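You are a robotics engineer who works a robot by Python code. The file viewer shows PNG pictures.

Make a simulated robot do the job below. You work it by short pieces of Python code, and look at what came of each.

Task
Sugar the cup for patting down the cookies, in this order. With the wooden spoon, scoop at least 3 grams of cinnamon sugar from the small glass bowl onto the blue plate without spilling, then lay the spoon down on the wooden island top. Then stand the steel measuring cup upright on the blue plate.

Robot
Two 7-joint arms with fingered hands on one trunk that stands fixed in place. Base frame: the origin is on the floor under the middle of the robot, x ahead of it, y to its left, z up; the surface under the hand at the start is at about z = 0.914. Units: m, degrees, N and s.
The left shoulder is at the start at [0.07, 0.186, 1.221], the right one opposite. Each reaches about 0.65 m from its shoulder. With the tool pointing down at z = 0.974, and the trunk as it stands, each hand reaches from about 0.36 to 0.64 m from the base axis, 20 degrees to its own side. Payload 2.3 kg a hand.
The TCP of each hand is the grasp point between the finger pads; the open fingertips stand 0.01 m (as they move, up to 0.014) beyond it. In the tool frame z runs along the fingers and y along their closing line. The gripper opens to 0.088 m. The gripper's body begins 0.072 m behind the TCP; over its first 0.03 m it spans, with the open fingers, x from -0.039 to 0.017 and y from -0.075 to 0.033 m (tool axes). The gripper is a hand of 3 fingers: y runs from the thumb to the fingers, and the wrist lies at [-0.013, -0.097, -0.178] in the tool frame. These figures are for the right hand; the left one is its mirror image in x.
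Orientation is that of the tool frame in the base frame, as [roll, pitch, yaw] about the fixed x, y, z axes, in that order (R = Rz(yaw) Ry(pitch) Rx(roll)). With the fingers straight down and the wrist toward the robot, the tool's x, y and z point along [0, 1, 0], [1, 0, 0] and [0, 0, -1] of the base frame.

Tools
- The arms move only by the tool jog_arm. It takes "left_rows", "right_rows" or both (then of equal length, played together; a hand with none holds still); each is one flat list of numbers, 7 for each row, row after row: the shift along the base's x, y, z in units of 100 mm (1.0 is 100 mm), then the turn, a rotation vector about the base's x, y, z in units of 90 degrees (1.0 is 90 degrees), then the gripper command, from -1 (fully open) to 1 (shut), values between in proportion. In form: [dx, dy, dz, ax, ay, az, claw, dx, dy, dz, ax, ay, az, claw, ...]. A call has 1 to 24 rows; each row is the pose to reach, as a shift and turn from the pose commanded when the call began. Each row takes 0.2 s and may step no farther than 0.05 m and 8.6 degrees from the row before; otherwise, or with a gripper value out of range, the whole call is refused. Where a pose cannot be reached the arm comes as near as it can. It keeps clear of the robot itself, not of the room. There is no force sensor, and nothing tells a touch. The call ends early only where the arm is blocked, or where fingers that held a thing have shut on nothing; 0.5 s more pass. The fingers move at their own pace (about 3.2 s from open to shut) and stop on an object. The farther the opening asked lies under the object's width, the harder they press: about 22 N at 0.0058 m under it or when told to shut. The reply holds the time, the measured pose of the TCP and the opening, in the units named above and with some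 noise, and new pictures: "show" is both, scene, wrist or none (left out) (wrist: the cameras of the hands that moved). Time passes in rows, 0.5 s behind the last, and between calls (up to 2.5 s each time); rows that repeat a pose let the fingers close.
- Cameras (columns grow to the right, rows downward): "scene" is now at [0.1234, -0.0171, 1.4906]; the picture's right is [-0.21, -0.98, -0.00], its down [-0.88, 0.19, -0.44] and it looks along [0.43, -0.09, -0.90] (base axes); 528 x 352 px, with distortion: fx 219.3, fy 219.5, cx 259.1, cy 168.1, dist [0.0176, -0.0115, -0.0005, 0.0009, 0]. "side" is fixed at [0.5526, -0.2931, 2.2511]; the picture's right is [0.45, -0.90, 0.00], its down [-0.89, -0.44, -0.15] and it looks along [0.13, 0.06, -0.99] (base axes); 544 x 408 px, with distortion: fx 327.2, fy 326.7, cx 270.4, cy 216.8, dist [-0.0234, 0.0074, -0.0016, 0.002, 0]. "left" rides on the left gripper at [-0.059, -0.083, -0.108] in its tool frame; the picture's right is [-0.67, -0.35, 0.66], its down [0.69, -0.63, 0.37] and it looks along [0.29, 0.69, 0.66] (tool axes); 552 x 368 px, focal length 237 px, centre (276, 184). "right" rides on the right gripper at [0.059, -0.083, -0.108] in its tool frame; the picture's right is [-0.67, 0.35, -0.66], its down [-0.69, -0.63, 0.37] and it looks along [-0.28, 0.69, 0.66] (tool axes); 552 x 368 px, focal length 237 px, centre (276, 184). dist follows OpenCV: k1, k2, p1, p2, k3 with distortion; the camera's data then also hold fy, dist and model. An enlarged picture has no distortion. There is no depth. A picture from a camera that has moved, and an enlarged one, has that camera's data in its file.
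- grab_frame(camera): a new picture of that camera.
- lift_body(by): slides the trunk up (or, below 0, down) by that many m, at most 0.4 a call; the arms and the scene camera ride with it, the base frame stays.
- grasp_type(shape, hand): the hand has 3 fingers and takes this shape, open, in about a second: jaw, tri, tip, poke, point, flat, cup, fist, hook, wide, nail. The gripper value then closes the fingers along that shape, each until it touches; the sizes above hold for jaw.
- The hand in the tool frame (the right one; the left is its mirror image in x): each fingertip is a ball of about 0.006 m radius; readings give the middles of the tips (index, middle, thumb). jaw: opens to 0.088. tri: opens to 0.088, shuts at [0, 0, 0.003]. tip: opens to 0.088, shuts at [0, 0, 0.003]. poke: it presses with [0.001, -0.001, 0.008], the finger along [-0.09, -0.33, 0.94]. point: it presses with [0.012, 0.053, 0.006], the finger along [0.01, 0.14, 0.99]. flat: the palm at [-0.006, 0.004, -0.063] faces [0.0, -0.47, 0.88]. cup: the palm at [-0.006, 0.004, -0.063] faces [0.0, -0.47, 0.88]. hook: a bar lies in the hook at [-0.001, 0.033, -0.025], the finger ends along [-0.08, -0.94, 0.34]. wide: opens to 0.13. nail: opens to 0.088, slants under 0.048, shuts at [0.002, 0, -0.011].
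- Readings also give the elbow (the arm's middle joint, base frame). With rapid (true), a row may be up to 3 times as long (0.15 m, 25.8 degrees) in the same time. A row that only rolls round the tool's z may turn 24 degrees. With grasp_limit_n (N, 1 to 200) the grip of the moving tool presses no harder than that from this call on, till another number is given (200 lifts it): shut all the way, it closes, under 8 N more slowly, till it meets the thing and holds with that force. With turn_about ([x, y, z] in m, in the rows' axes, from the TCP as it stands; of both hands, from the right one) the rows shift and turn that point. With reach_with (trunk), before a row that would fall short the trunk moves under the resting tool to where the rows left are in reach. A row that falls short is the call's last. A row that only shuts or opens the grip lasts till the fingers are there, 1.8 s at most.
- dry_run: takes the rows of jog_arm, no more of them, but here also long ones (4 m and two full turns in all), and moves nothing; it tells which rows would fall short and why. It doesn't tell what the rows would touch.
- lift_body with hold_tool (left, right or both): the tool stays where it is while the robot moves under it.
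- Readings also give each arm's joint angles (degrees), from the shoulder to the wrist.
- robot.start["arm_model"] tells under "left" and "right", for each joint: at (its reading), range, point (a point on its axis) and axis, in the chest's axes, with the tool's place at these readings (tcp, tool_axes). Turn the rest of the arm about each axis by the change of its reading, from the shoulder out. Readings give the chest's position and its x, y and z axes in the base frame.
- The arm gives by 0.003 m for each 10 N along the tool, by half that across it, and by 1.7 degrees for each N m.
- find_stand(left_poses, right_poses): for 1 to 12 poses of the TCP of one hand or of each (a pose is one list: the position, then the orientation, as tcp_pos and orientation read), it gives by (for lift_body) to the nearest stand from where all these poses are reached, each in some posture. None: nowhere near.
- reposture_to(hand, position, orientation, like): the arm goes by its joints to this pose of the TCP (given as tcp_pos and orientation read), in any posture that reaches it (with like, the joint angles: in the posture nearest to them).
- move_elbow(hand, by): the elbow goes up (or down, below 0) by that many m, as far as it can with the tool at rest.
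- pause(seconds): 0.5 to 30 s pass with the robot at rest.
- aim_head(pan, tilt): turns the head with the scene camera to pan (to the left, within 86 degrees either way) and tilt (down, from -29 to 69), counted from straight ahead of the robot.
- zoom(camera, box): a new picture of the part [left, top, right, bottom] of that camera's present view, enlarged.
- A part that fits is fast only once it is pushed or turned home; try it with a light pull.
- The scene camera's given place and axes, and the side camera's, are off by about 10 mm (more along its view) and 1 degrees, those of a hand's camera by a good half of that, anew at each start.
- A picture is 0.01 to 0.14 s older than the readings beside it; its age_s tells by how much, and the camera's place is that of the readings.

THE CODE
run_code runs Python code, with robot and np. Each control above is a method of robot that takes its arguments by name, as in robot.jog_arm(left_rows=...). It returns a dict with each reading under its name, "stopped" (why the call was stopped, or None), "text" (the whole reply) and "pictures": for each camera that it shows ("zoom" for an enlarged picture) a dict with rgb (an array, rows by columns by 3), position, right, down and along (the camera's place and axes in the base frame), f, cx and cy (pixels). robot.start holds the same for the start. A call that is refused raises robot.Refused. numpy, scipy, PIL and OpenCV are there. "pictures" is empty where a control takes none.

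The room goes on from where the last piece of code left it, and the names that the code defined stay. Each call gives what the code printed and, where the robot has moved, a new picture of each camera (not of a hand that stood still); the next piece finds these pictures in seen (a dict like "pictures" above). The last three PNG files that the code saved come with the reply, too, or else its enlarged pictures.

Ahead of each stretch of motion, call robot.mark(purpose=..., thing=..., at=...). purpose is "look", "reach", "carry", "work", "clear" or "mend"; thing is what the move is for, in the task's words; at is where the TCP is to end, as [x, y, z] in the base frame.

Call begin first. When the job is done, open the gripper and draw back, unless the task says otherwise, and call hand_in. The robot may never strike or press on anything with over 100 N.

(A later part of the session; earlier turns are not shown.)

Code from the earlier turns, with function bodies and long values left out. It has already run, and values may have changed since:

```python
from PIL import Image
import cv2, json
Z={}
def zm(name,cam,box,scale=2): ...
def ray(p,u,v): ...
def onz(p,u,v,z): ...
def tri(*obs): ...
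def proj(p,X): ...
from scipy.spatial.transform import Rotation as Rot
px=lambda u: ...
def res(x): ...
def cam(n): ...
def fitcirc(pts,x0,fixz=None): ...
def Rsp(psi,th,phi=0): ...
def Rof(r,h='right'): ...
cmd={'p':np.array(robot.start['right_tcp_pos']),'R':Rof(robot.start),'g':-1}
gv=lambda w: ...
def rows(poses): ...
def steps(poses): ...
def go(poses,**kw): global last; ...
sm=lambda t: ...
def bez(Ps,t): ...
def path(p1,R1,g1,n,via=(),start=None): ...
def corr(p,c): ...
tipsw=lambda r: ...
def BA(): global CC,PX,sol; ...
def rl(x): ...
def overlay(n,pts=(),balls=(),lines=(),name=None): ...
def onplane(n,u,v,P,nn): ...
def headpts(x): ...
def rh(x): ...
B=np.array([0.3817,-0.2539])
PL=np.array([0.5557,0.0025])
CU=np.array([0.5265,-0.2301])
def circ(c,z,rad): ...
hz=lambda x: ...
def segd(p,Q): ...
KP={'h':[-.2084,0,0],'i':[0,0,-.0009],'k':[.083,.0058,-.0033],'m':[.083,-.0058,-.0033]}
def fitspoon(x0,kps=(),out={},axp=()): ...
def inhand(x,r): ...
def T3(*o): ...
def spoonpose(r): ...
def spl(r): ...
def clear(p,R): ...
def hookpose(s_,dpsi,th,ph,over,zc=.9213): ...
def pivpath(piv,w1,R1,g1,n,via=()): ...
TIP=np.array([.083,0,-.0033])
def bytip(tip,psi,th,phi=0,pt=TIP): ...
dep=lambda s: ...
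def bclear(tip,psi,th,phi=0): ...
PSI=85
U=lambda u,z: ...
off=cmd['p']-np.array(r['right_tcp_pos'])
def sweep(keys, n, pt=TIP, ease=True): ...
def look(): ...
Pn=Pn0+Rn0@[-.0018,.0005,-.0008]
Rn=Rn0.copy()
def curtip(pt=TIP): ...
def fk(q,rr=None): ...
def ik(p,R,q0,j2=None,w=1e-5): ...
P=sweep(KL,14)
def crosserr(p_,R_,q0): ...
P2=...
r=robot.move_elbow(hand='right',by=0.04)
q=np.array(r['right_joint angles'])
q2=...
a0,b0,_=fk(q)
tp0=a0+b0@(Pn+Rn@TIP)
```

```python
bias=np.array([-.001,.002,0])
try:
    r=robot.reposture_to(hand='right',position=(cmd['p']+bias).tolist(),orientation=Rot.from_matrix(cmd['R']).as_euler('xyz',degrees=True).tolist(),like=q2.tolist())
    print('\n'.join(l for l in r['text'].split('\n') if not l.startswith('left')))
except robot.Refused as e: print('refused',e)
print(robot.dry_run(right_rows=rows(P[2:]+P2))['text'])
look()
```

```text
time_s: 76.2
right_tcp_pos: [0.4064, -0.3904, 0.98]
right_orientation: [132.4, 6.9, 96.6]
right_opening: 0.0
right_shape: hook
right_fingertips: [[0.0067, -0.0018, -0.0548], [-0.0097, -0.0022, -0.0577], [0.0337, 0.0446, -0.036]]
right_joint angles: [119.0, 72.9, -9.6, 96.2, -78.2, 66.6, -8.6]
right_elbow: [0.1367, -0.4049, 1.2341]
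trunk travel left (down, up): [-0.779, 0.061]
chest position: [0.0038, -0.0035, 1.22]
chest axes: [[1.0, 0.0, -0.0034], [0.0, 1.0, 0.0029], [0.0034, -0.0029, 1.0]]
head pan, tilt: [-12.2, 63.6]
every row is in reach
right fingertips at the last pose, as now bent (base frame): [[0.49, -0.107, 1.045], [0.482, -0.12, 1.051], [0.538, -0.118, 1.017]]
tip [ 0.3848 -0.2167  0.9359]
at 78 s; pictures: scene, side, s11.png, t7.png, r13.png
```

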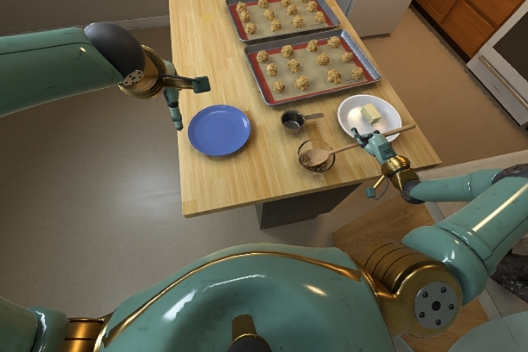

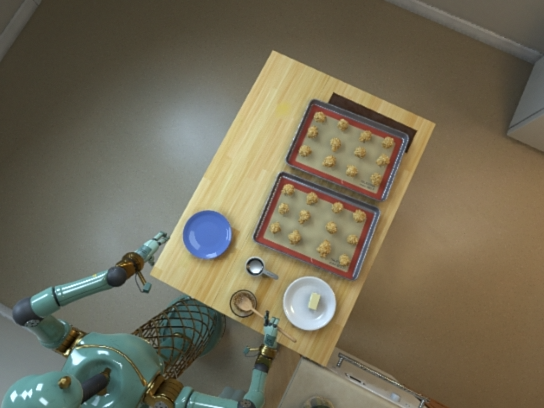

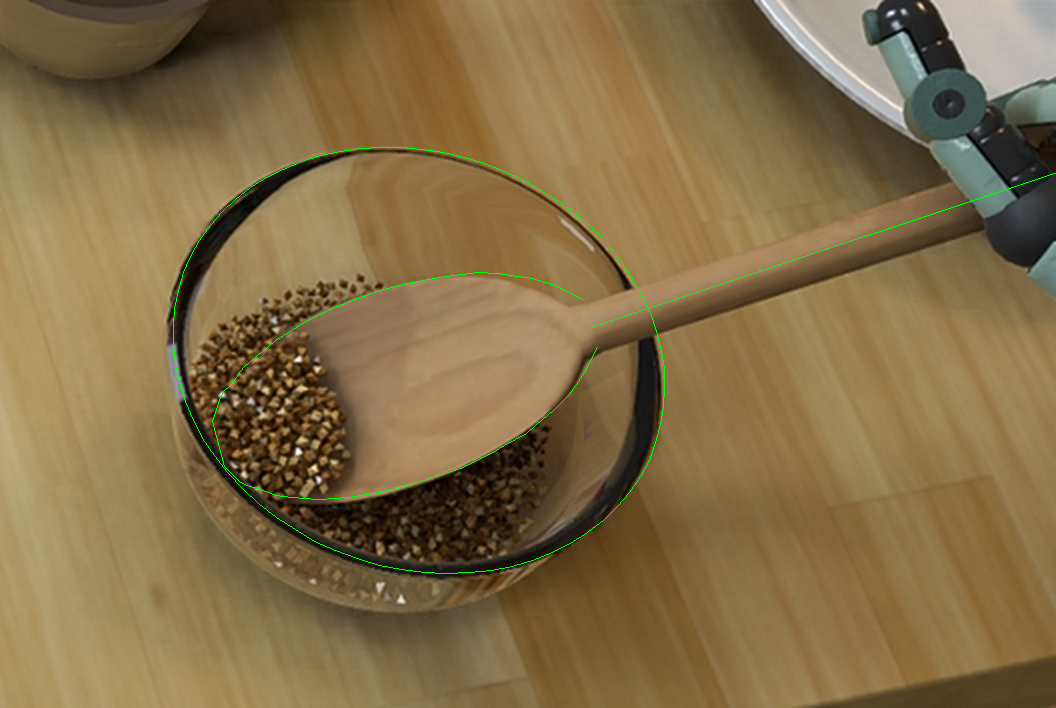

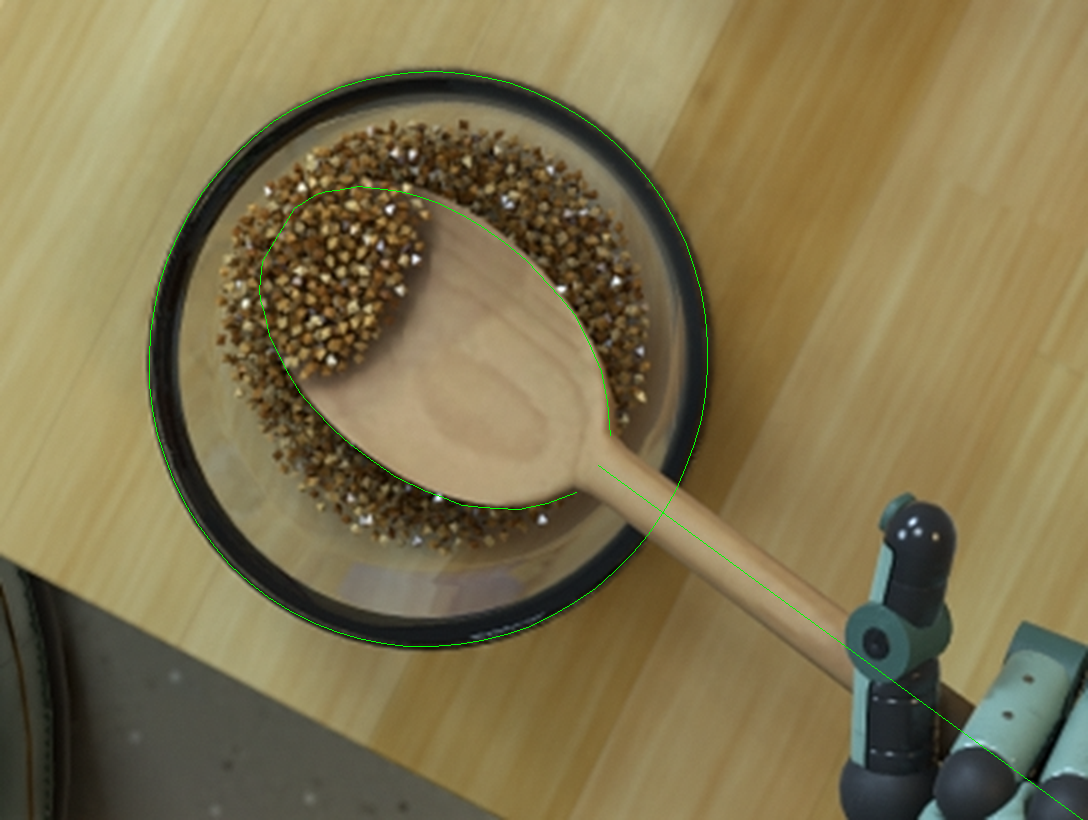

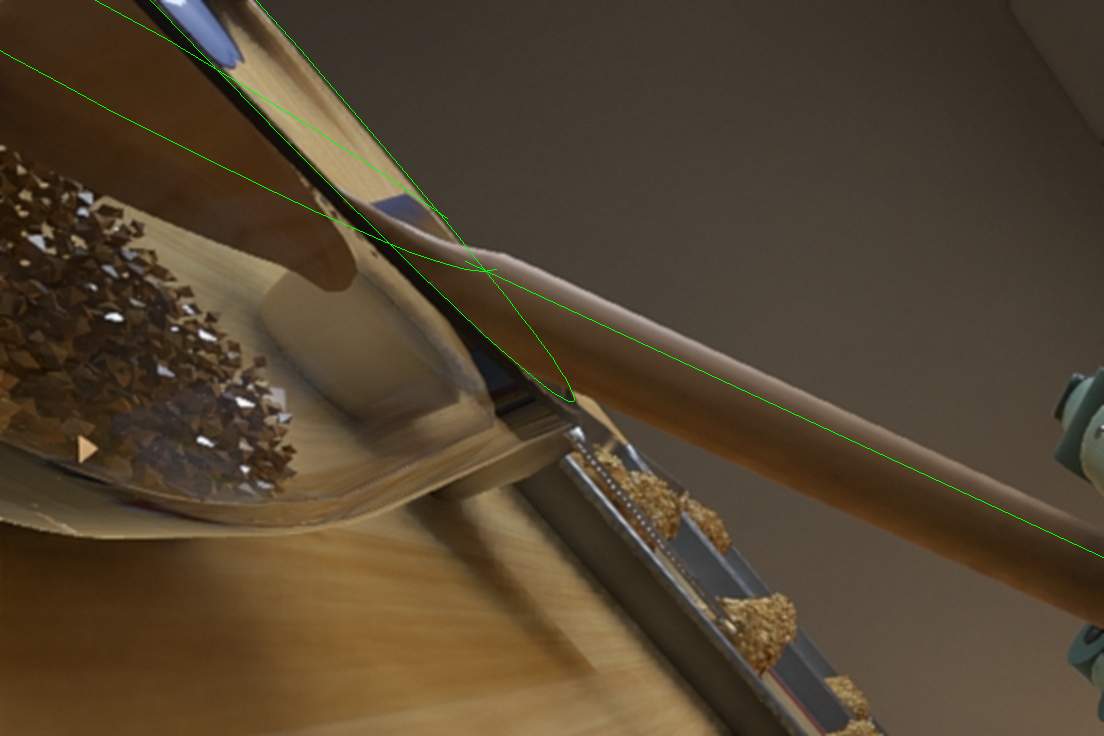

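```python
def curang():
    R=cmd['R']@Rn;a=R[:,0];ps=np.degrees(np.arctan2(a[1],a[0]));th=np.degrees(-np.arcsin(a[2]));M=Rsp(ps,th).T@R
    return ps,th,np.degrees(np.arctan2(M[2,1],M[1,1]))
print(curtip(),curang())
KL=[[0.35,*curtip(),*curang()],[1,*U(.0398,.9432),PSI,24,0],[2,*U(.0425,.956),PSI,16,0],[3.3,*U(.040,.976),PSI,5,0],[4.4,*U(.031,.996),PSI,-3,1],[5.3,*U(.025,1.012),PSI,-8,1]]
P=sweep(KL,18);print(steps(P))
print([ (q_[0]+q_[1]@[-.013,-.055,-.125]).round(3).tolist() for q_ in P[9::2]])
robot.mark(purpose='work',thing='cinnamon sugar',at=P[-1][0].tolist())
r=go(P)
zm('s11','scene',[292,128,362,182]);overlay('s11',lines=spl(r));zm('t7','side',[222,288,264,322]);zm('s13','scene',[300,143,340,173])
```

```text
[ 0.385  -0.2166  0.9371] (np.float64(85.0), np.float64(27.787043410571513), np.float64(5.439411765964361e-15))
(np.float64(0.004173610075003567), np.float64(3.09115909755288))
[[0.278, -0.429, 0.98], [0.278, -0.433, 0.972], [0.277, -0.437, 0.968], [0.277, -0.439, 0.966], [0.277, -0.44, 0.966]]
time_s: 82.2
right_tcp_pos: [0.4056, -0.3953, 0.9456]
right_orientation: [125.8, -28.6, 97.7]
right_opening: 0.0
right_shape: hook
right_fingertips: [[0.0063, -0.0016, -0.0544], [-0.0097, -0.0022, -0.0577], [0.0337, 0.0446, -0.036]]
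right_joint angles: [72.3, 62.9, 18.3, 70.1, -71.9, 85.0, 38.9]
right_elbow: [0.1651, -0.3877, 1.166]
right joints allow a turn about the tool's z of: [200.0, -30.0]
trunk travel left (down, up): [-0.779, 0.061]
chest position: [0.0044, -0.0034, 1.22]
chest axes: [[1.0, 0.0, -0.0039], [0.0, 1.0, 0.0028], [0.0039, -0.0028, 1.0]]
head pan, tilt: [-12.2, 63.6]
stopped None err [-0.0004  0.0023 -0.0009] [ 0.2887 -0.0173  0.1889]
at 83 s; pictures: scene, right, side, s11.png, t7.png, s13.png
```

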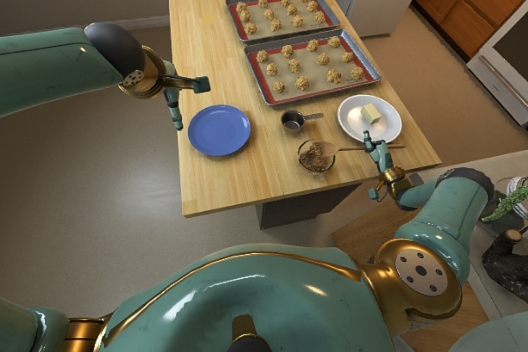

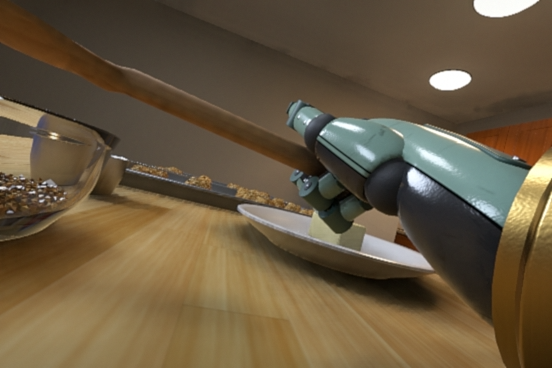

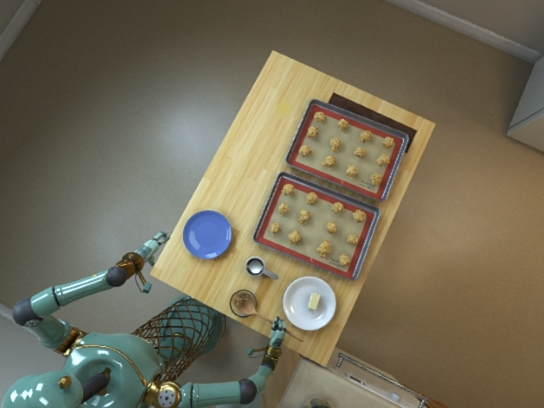

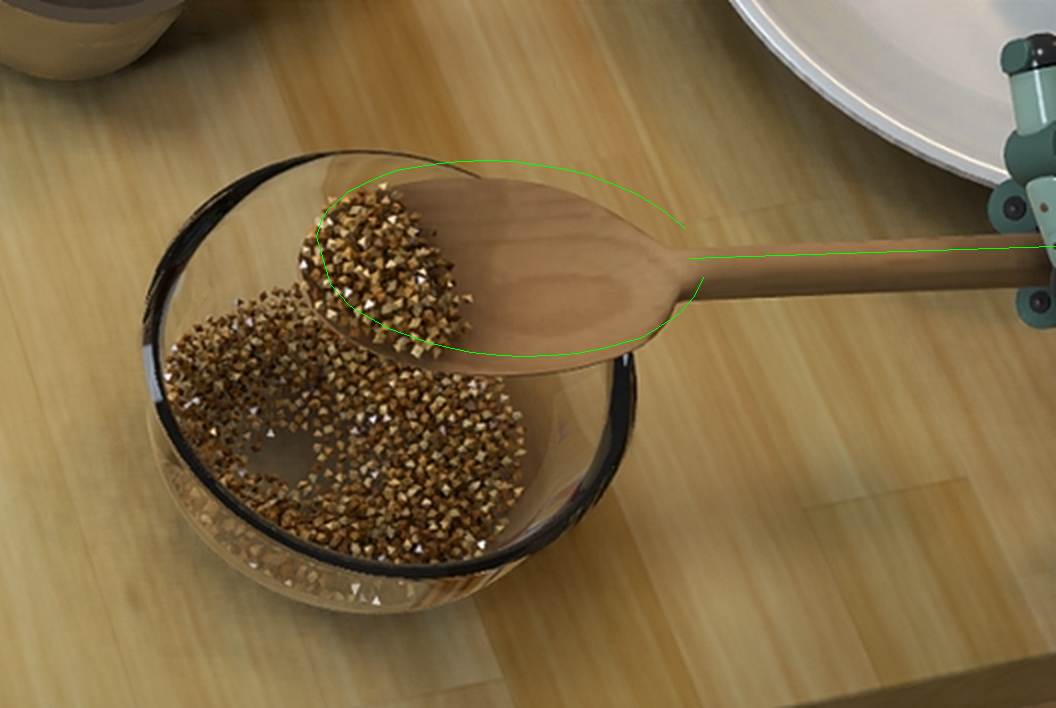

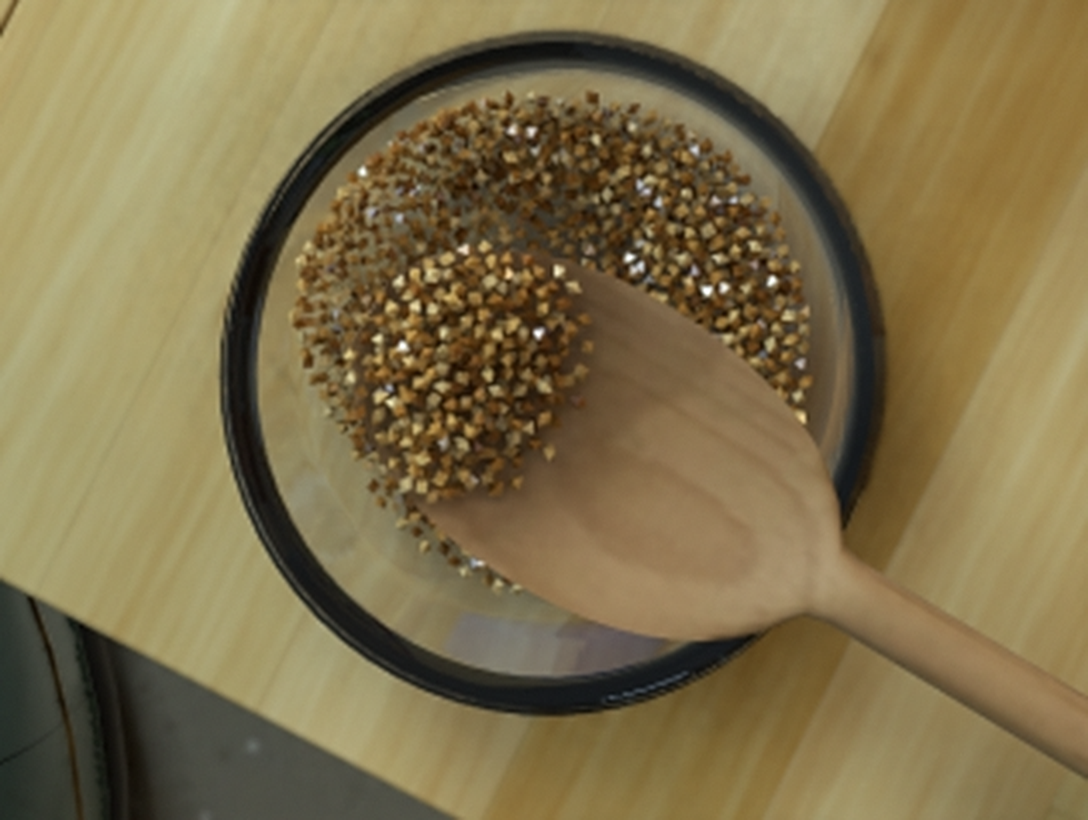

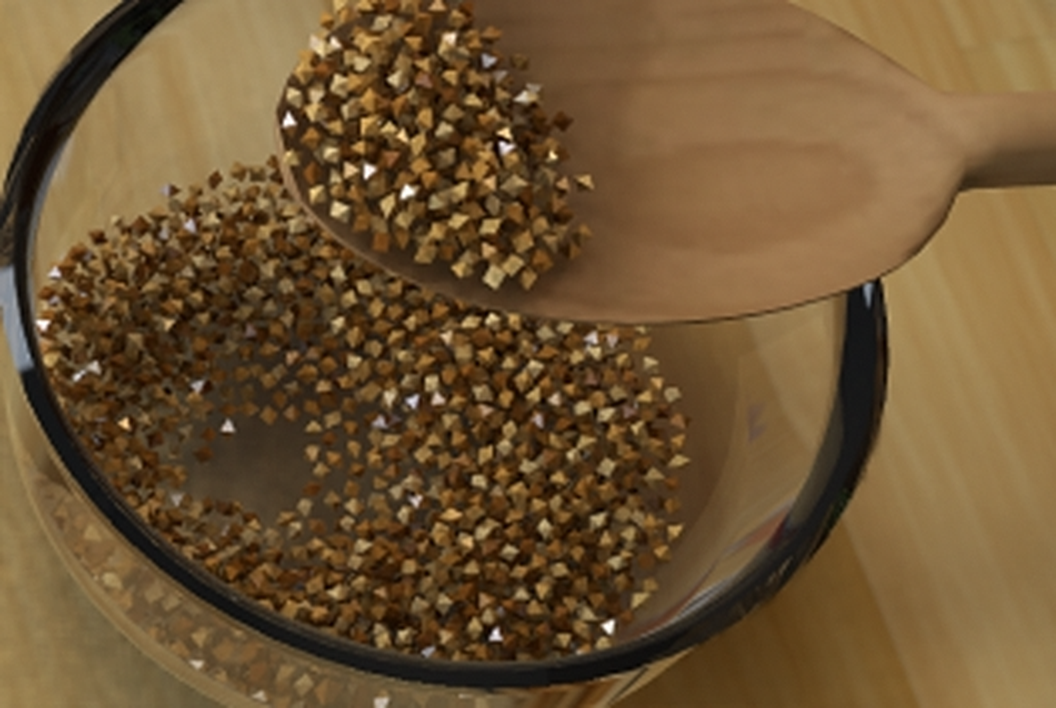

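```python
x=fitspoon([.378,-.31,.995,85,-6,0],kps=[('i','s11',676,274),('i','t7',828,582)],
out={'s11':[(420,181),(480,178),(550,187),(610,214),(450,373),(520,375),(590,364),(640,343),(299,255),(330,322)],'t7':[(620,279),(720,342),(790,409),(450,542),(540,603),(640,636),(720,640)]},axp=[('s11',800,269),('s11',980,262),('t7',1050,712)])
Pn2,Rn2=inhand(x,r);print(np.degrees(Rot.from_matrix(Rn.T@Rn2).as_rotvec()),Rn.T@(Pn2-Pn),x[:3]+Rsp(*x[3:])@TIP)
sph={'wrist':([-.013,-.097,-.178],.034),'ring':([-.013,-.052,-.118],.04),'palm':([-.003,-.01,-.085],.028),'fist':([0,.012,-.045],.028),'cam':([.062,-.092,-.117],.024),'thumb':([.034,.045,-.036],.008)}
obst={'bowl':(B,.0525,.97),'cup':(CU,.0383,.954),'cuph':(CU+[0,-.07],.035,.954),'plate':(PL,.0987,.935),'wplate':(np.array([.49,-.476]),.105,.955),'table':(np.array([100.305,0]),100,.914)}
def hclear(P):
    best={}
    for p_,R_,_ in P:
        S=dict(sph);S['end']=(Pn+Rn@KP['h'],.008);S['h2']=(Pn+Rn@[-.16,0,0],.008)
        for k,(v,rad) in S.items():
            w=p_-off+R_@v
            for o,(c,ro,zt) in obst.items():
                d=np.hypot(max(np.linalg.norm(w[:2]-c)-ro,0),max(w[2]-zt,0))-rad
                if d<best.get(o,(9,))[0]:best[o]=(round(float(d),3),k)
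    return best
```

```text
spoon [ 0.3757 -0.3068  0.9931 85.5815 -7.925   1.5659] rms 0.5050656498379446 1.2654138842189318
neck in tool [ 0.1033 -0.0122 -0.0132] axis [ 0.9162 -0.1562  0.369 ] euler [ 53.7467 -21.6535  -9.6726] at x=0 [ 0.      0.0054 -0.0548]
[ 0.6139 -0.3728 -0.3815] [ 0.0025 -0.0019  0.0034] [ 0.3821 -0.2253  1.0078]
at 83 s; pictures: none, as the robot has not moved
```

```python
Pn,Rn=Pn2,Rn2
DT=np.array([PL[0]+.002,PL[1]+.014])
KC=[[0,*curtip(),*curang()],[1.1,.392,-.208,1.038,84,-5,1],[2.2,.44,-.14,1.046,78,-2,1],[3.3,.505,-.05,1.035,70,0,1],[4.2,*(DT-[.012,.014]),1.005,66,3,1],[5.2,*DT,.962,65,10,2]]
PC=sweep(KC,24);print(steps(PC),hclear(PC))
KD=[[0,*DT,.962,65,10,2],[1,*DT,.944,65,20,3],[2,*DT,.936,66,33,4],[3,*(DT-[.002,.004]),.935,68,46,4],[4,*(DT-[.004,.009]),.936,70,58,4]]
PD=sweep(KD,16);print(hclear(PD))
print(robot.dry_run(right_rows=rows(PC[1::2]+PD[1::2]))['text'])
tp_=np.array([curtip()]+[p_-off+R_@(Pn+Rn@TIP) for p_,R_,_ in PC]);print(np.abs(np.diff(tp_,2,axis=0)/.04).max(0))
print(PD[-1][0]+PD[-1][1]@sph['wrist'][0])
```

```text
(np.float64(0.027130395157405004), np.float64(2.2783106037253793)) {'bowl': (0.004, 'ring'), 'cup': (0.027, 'fist'), 'cuph': (0.072, 'fist'), 'plate': (0.068, 'cam'), 'wplate': (0.008, 'fist'), 'table': (0.02, 'ring')}
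{'bowl': (0.016, 'ring'), 'cup': (0.028, 'fist'), 'cuph': (0.084, 'end'), 'plate': (0.068, 'cam'), 'wplate': (0.138, 'end'), 'table': (0.033, 'cam')}
every row is in reach
right fingertips at the last pose, as now bent (base frame): [[0.512, -0.089, 1.092], [0.509, -0.1, 1.102], [0.563, -0.066, 1.088]]
[0.1133 0.1514 0.0799]
[ 0.3638 -0.0644  1.1327]
at 83 s; pictures: scene, side
```

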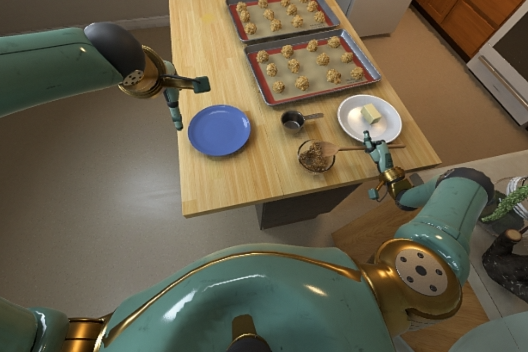

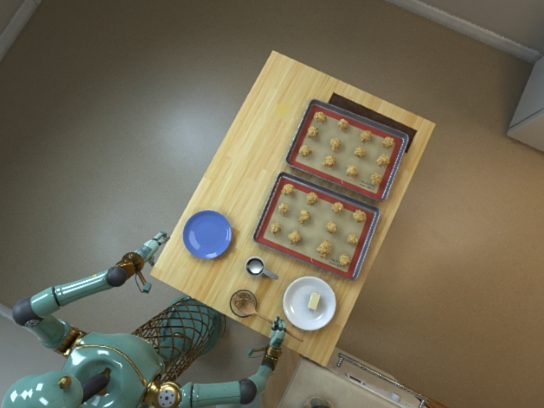

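```python
KC=[[0,*curtip(),*curang()],[1.1,.390,-.208,1.04,83,-5,1],[2.2,.44,-.135,1.05,75,-1,1],[3.3,.505,-.045,1.04,65,1,1],[4.2,*(DT-[.012,.012]),1.01,59,4,1],[5.2,*DT,.964,58,11,2]]
PC=sweep(KC,24);c=hclear(PC);print(steps(PC),c)
KD=[[0,*DT,.964,58,11,2],[1,*DT,.945,59,21,3],[2,*DT,.936,62,33,4],[3,*(DT-[.002,.004]),.935,66,46,4],[4,*(DT-[.004,.009]),.936,70,58,4]]
PD=sweep(KD,16);print(hclear(PD))
t=robot.dry_run(right_rows=rows(PC[1::2]+PD[1::2]))['text'];print(t)
if t.startswith('every') and c['bowl'][0]>.015:
    robot.mark(purpose='carry',thing='cinnamon sugar',at=PC[-1][0].tolist())
    r=go(PC)
    zm('s11','scene',[185,100,345,200]);overlay('s11',lines=spl(r));zm('t7','side',[180,205,265,322]);overlay('t7',lines=spl(r));zm('l7','left',[320,115,470,245]);overlay('l7',lines=spl(r))
```

```text
(np.float64(0.027209281413057732), np.float64(2.7528105291722165)) {'bowl': (0.019, 'ring'), 'cup': (0.047, 'fist'), 'cuph': (0.089, 'fist'), 'plate': (0.071, 'cam'), 'wplate': (0.008, 'fist'), 'table': (0.02, 'ring')}
{'bowl': (0.039, 'ring'), 'cup': (0.047, 'fist'), 'cuph': (0.105, 'fist'), 'plate': (0.071, 'cam'), 'wplate': (0.163, 'end'), 'table': (0.038, 'cam')}
every row is in reach
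right fingertips at the last pose, as now bent (base frame): [[0.512, -0.089, 1.092], [0.509, -0.1, 1.102], [0.563, -0.066, 1.088]]
time_s: 87.8
right_tcp_pos: [0.4935, -0.1539, 0.9579]
right_orientation: [130.3, -10.1, 68.6]
right_opening: 0.0
right_shape: hook
right_fingertips: [[0.0063, -0.0016, -0.0544], [-0.0097, -0.0022, -0.0577], [0.0337, 0.0446, -0.036]]
right_joint angles: [74.7, 20.1, 48.7, 95.6, -7.9, 103.8, -34.5]
right_elbow: [0.2795, -0.2506, 1.1455]
right joints allow a turn about the tool's z of: [280.0, -180.0]
trunk travel left (down, up): [-0.779, 0.061]
chest position: [0.0064, -0.0013, 1.2214]
chest axes: [[1.0, 0.0, -0.005], [0.0, 1.0, 0.0005], [0.005, -0.0005, 1.0]]
head pan, tilt: [-12.2, 63.6]
stopped None err [-0.0015  0.002  -0.0007] [ 0.0177  0.109  -0.0122]
at 88 s; pictures: scene, right, side, s11.png, t7.png, l7.png
```

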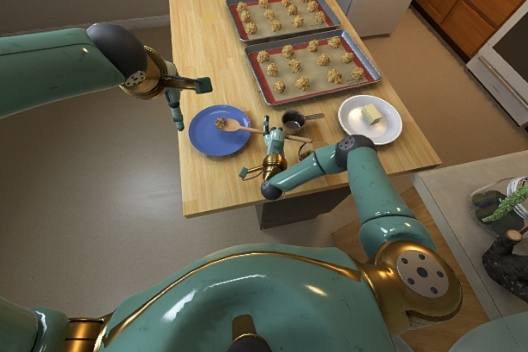

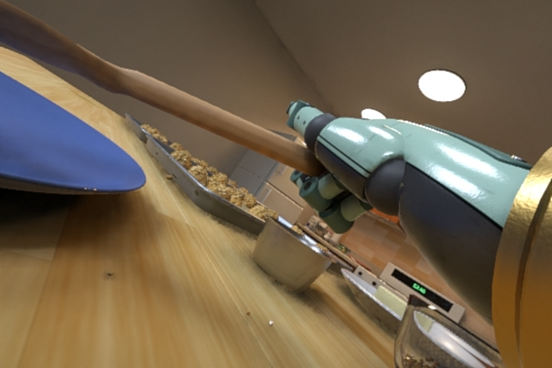

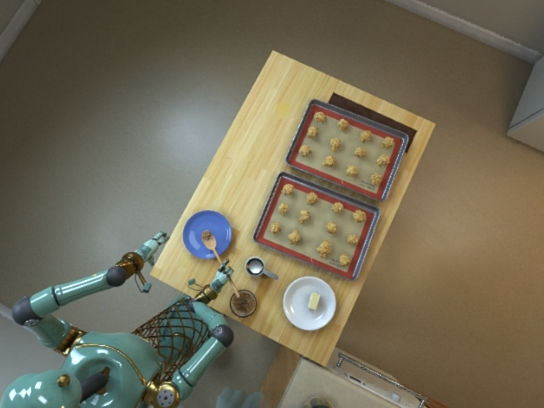

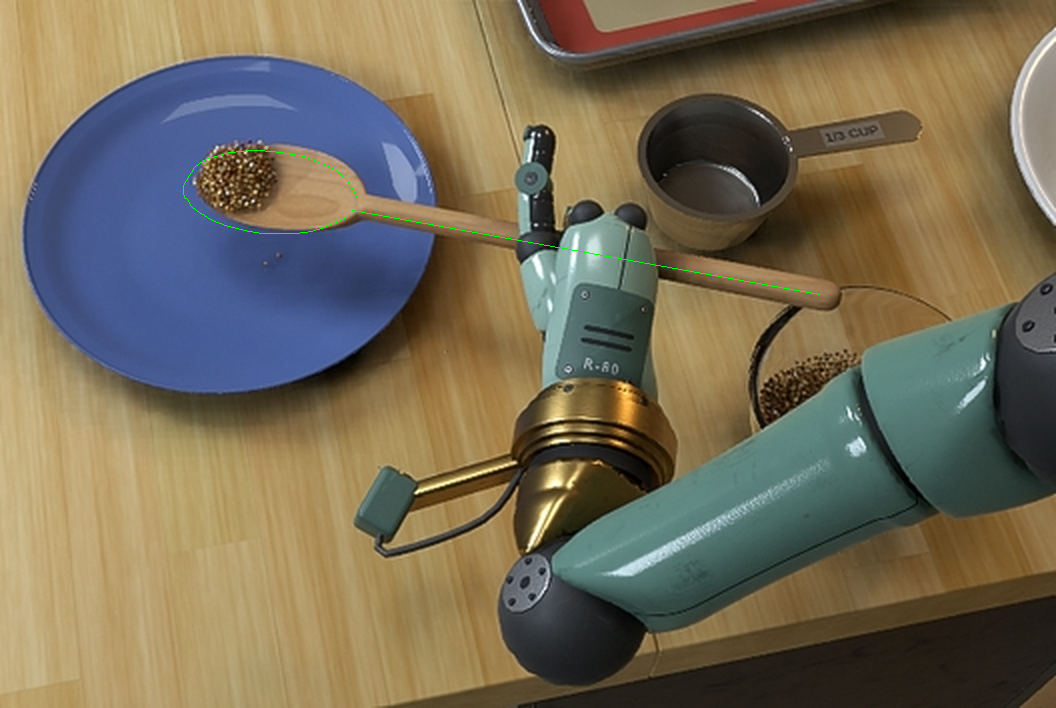

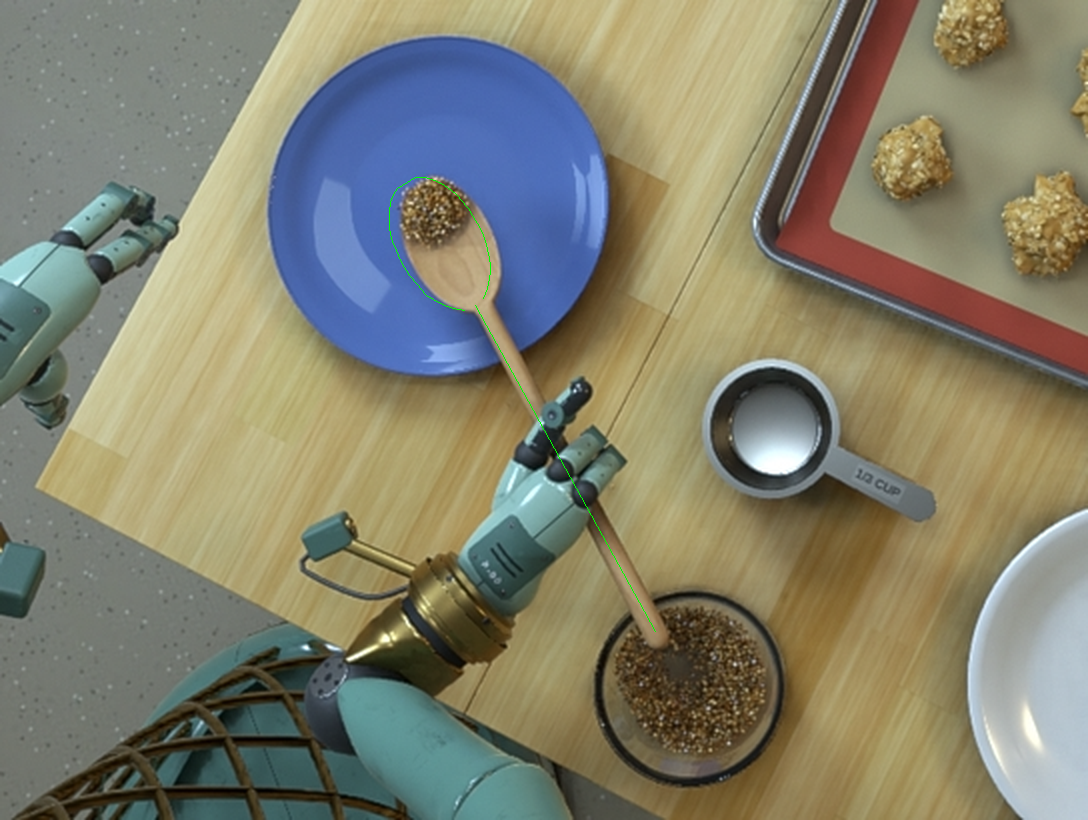

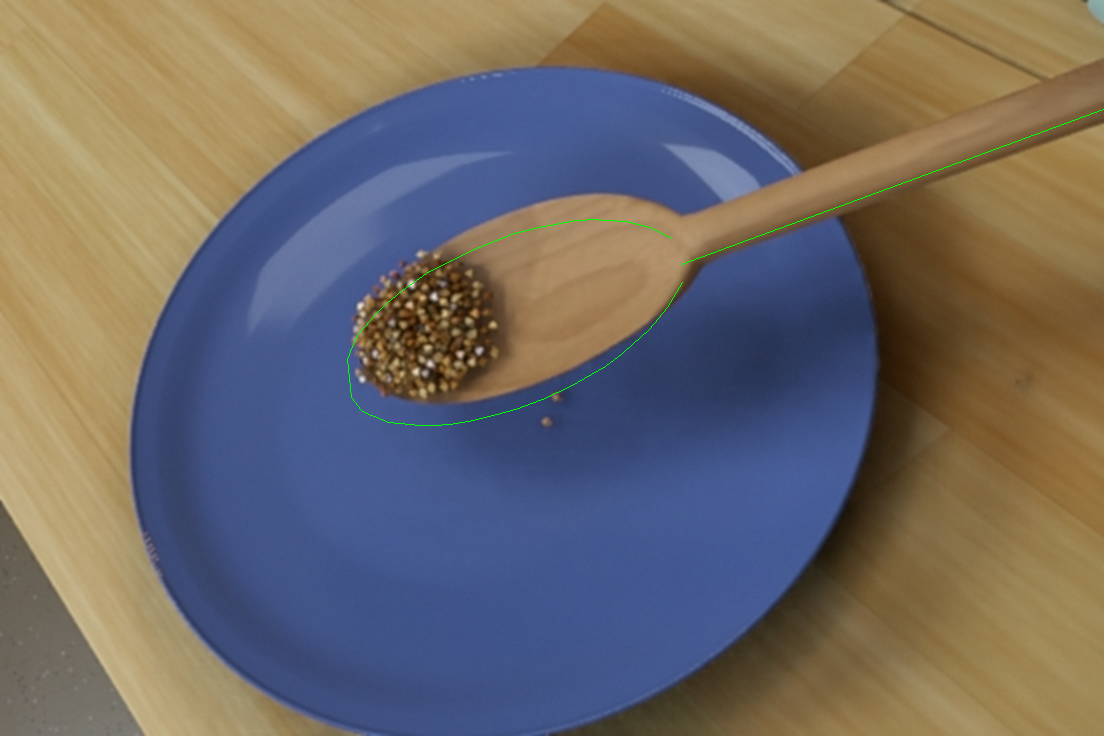

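```python
zm('r15','right',[0,170,420,368])
robot.mark(purpose='work',thing='cinnamon sugar',at=PD[-1][0].tolist())
PD=sweep(KD,18);print(steps(PD))
r=go(PD)
zm('s11','scene',[185,100,265,160]);overlay('s11',lines=spl(r));zm('l7','left',[345,150,425,225])
```

```text
(np.float64(0.011577352788965078), np.float64(3.9183157641070037))
time_s: 92.6
right_tcp_pos: [0.543, -0.1217, 1.0631]
right_orientation: [141.5, 35.6, 82.2]
right_opening: 0.0
right_shape: hook
right_fingertips: [[0.0063, -0.0016, -0.0544], [-0.0097, -0.0022, -0.0577], [0.0337, 0.0446, -0.036]]
right_joint angles: [104.1, 13.1, 49.7, 97.9, 21.6, 84.8, -88.9]
right_elbow: [0.2951, -0.2203, 1.2591]
right joints allow a turn about the tool's z of: [80.0, -60.0]
trunk travel left (down, up): [-0.779, 0.061]
chest position: [0.0066, 0.0004, 1.2205]
chest axes: [[1.0, 0.0, -0.0054], [0.0, 1.0, 0.0001], [0.0054, -0.0001, 1.0]]
head pan, tilt: [-12.2, 63.6]
stopped None err [-0.0015  0.0031  0.0009] [ 0.2138  0.325  -0.0771]
at 93 s; pictures: scene, right, side, r15.png, s11.png, l7.png
```

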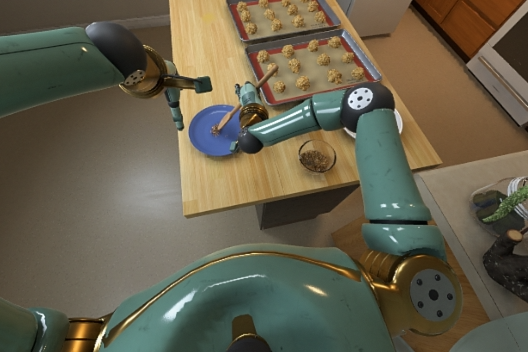

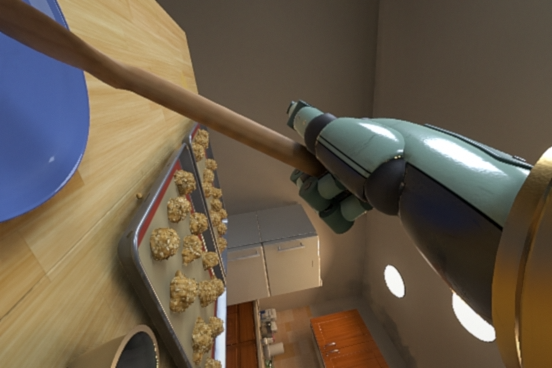

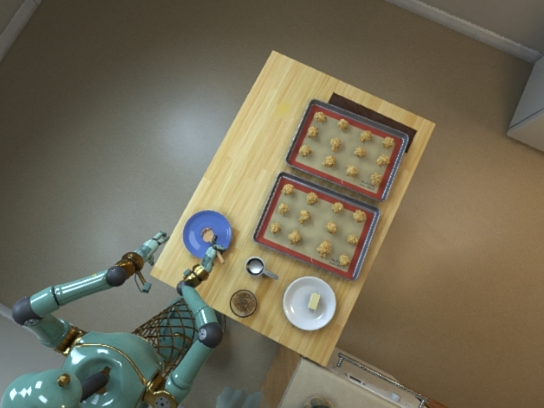

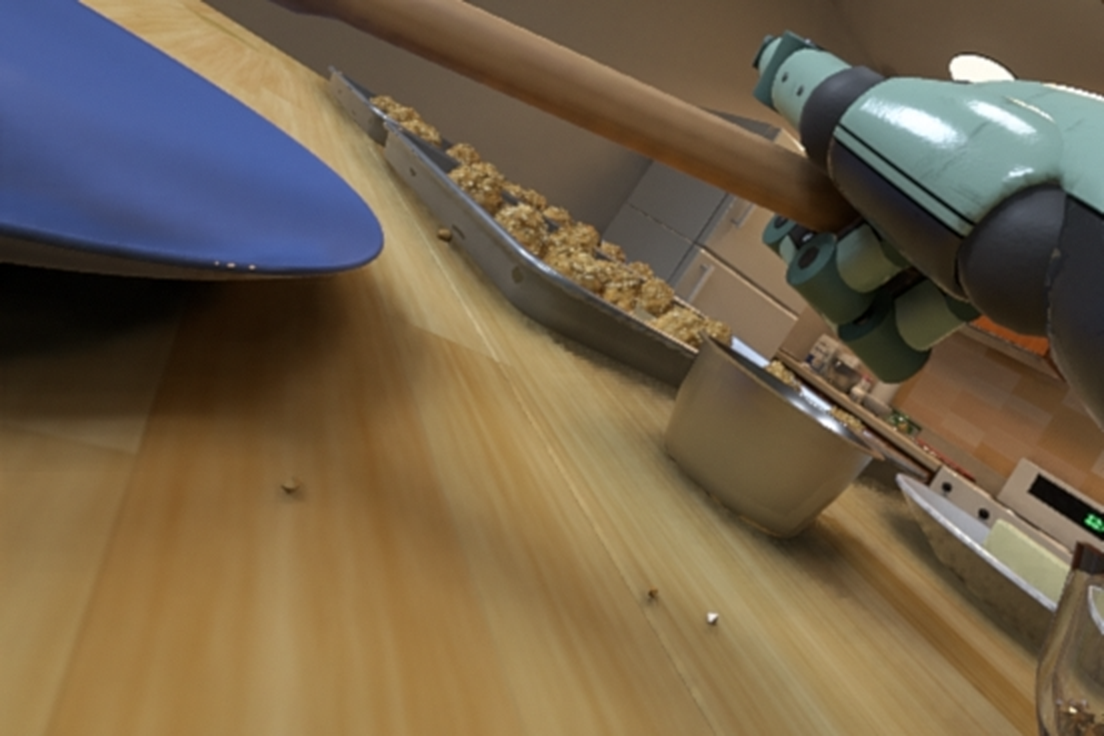

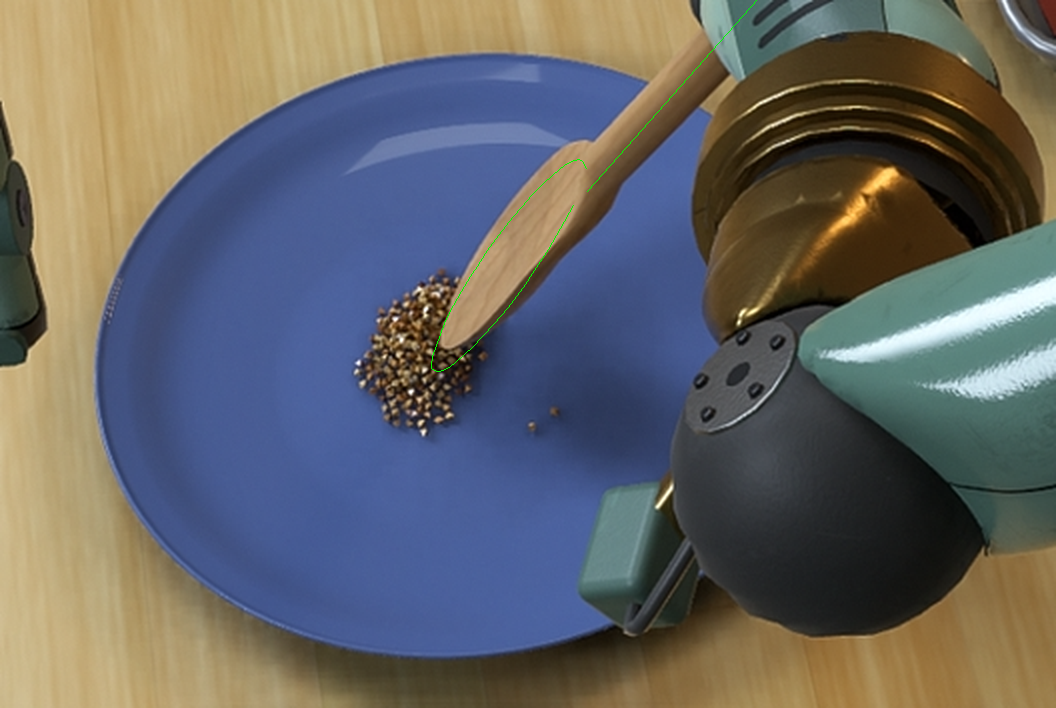

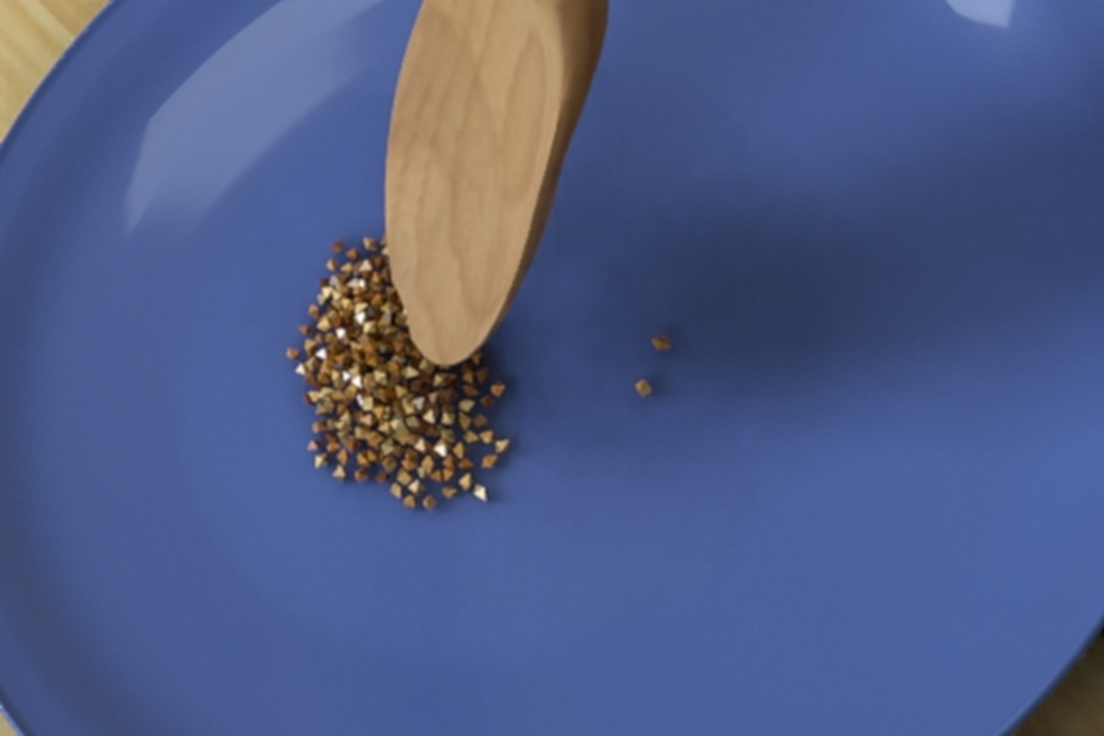

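```python
zm('s14','scene',[297,140,337,174]);zm('t9','side',[228,289,258,319])
def ortho(n,c0,z,half=.05,res=.00025):
    g=np.arange(-half,half,res);X,Y=np.meshgrid(c0[0]-g,c0[1]-g,indexing='ij')
    uv=proj(cam(n),np.c_[X.ravel(),Y.ravel(),np.full(X.size,z)]).reshape(len(g),len(g),2).astype('float32')
    return cv2.remap(Z[n]['rgb'],uv[...,0],uv[...,1],cv2.INTER_CUBIC)
a=ortho('s14',B,.925,.05,.0002);b=ortho('t9',B,.925,.05,.0002)
Image.fromarray(np.hstack([a,b])).save('o.png')
```

```text
at 93 s; pictures: s14.png, t9.png, o.png
```

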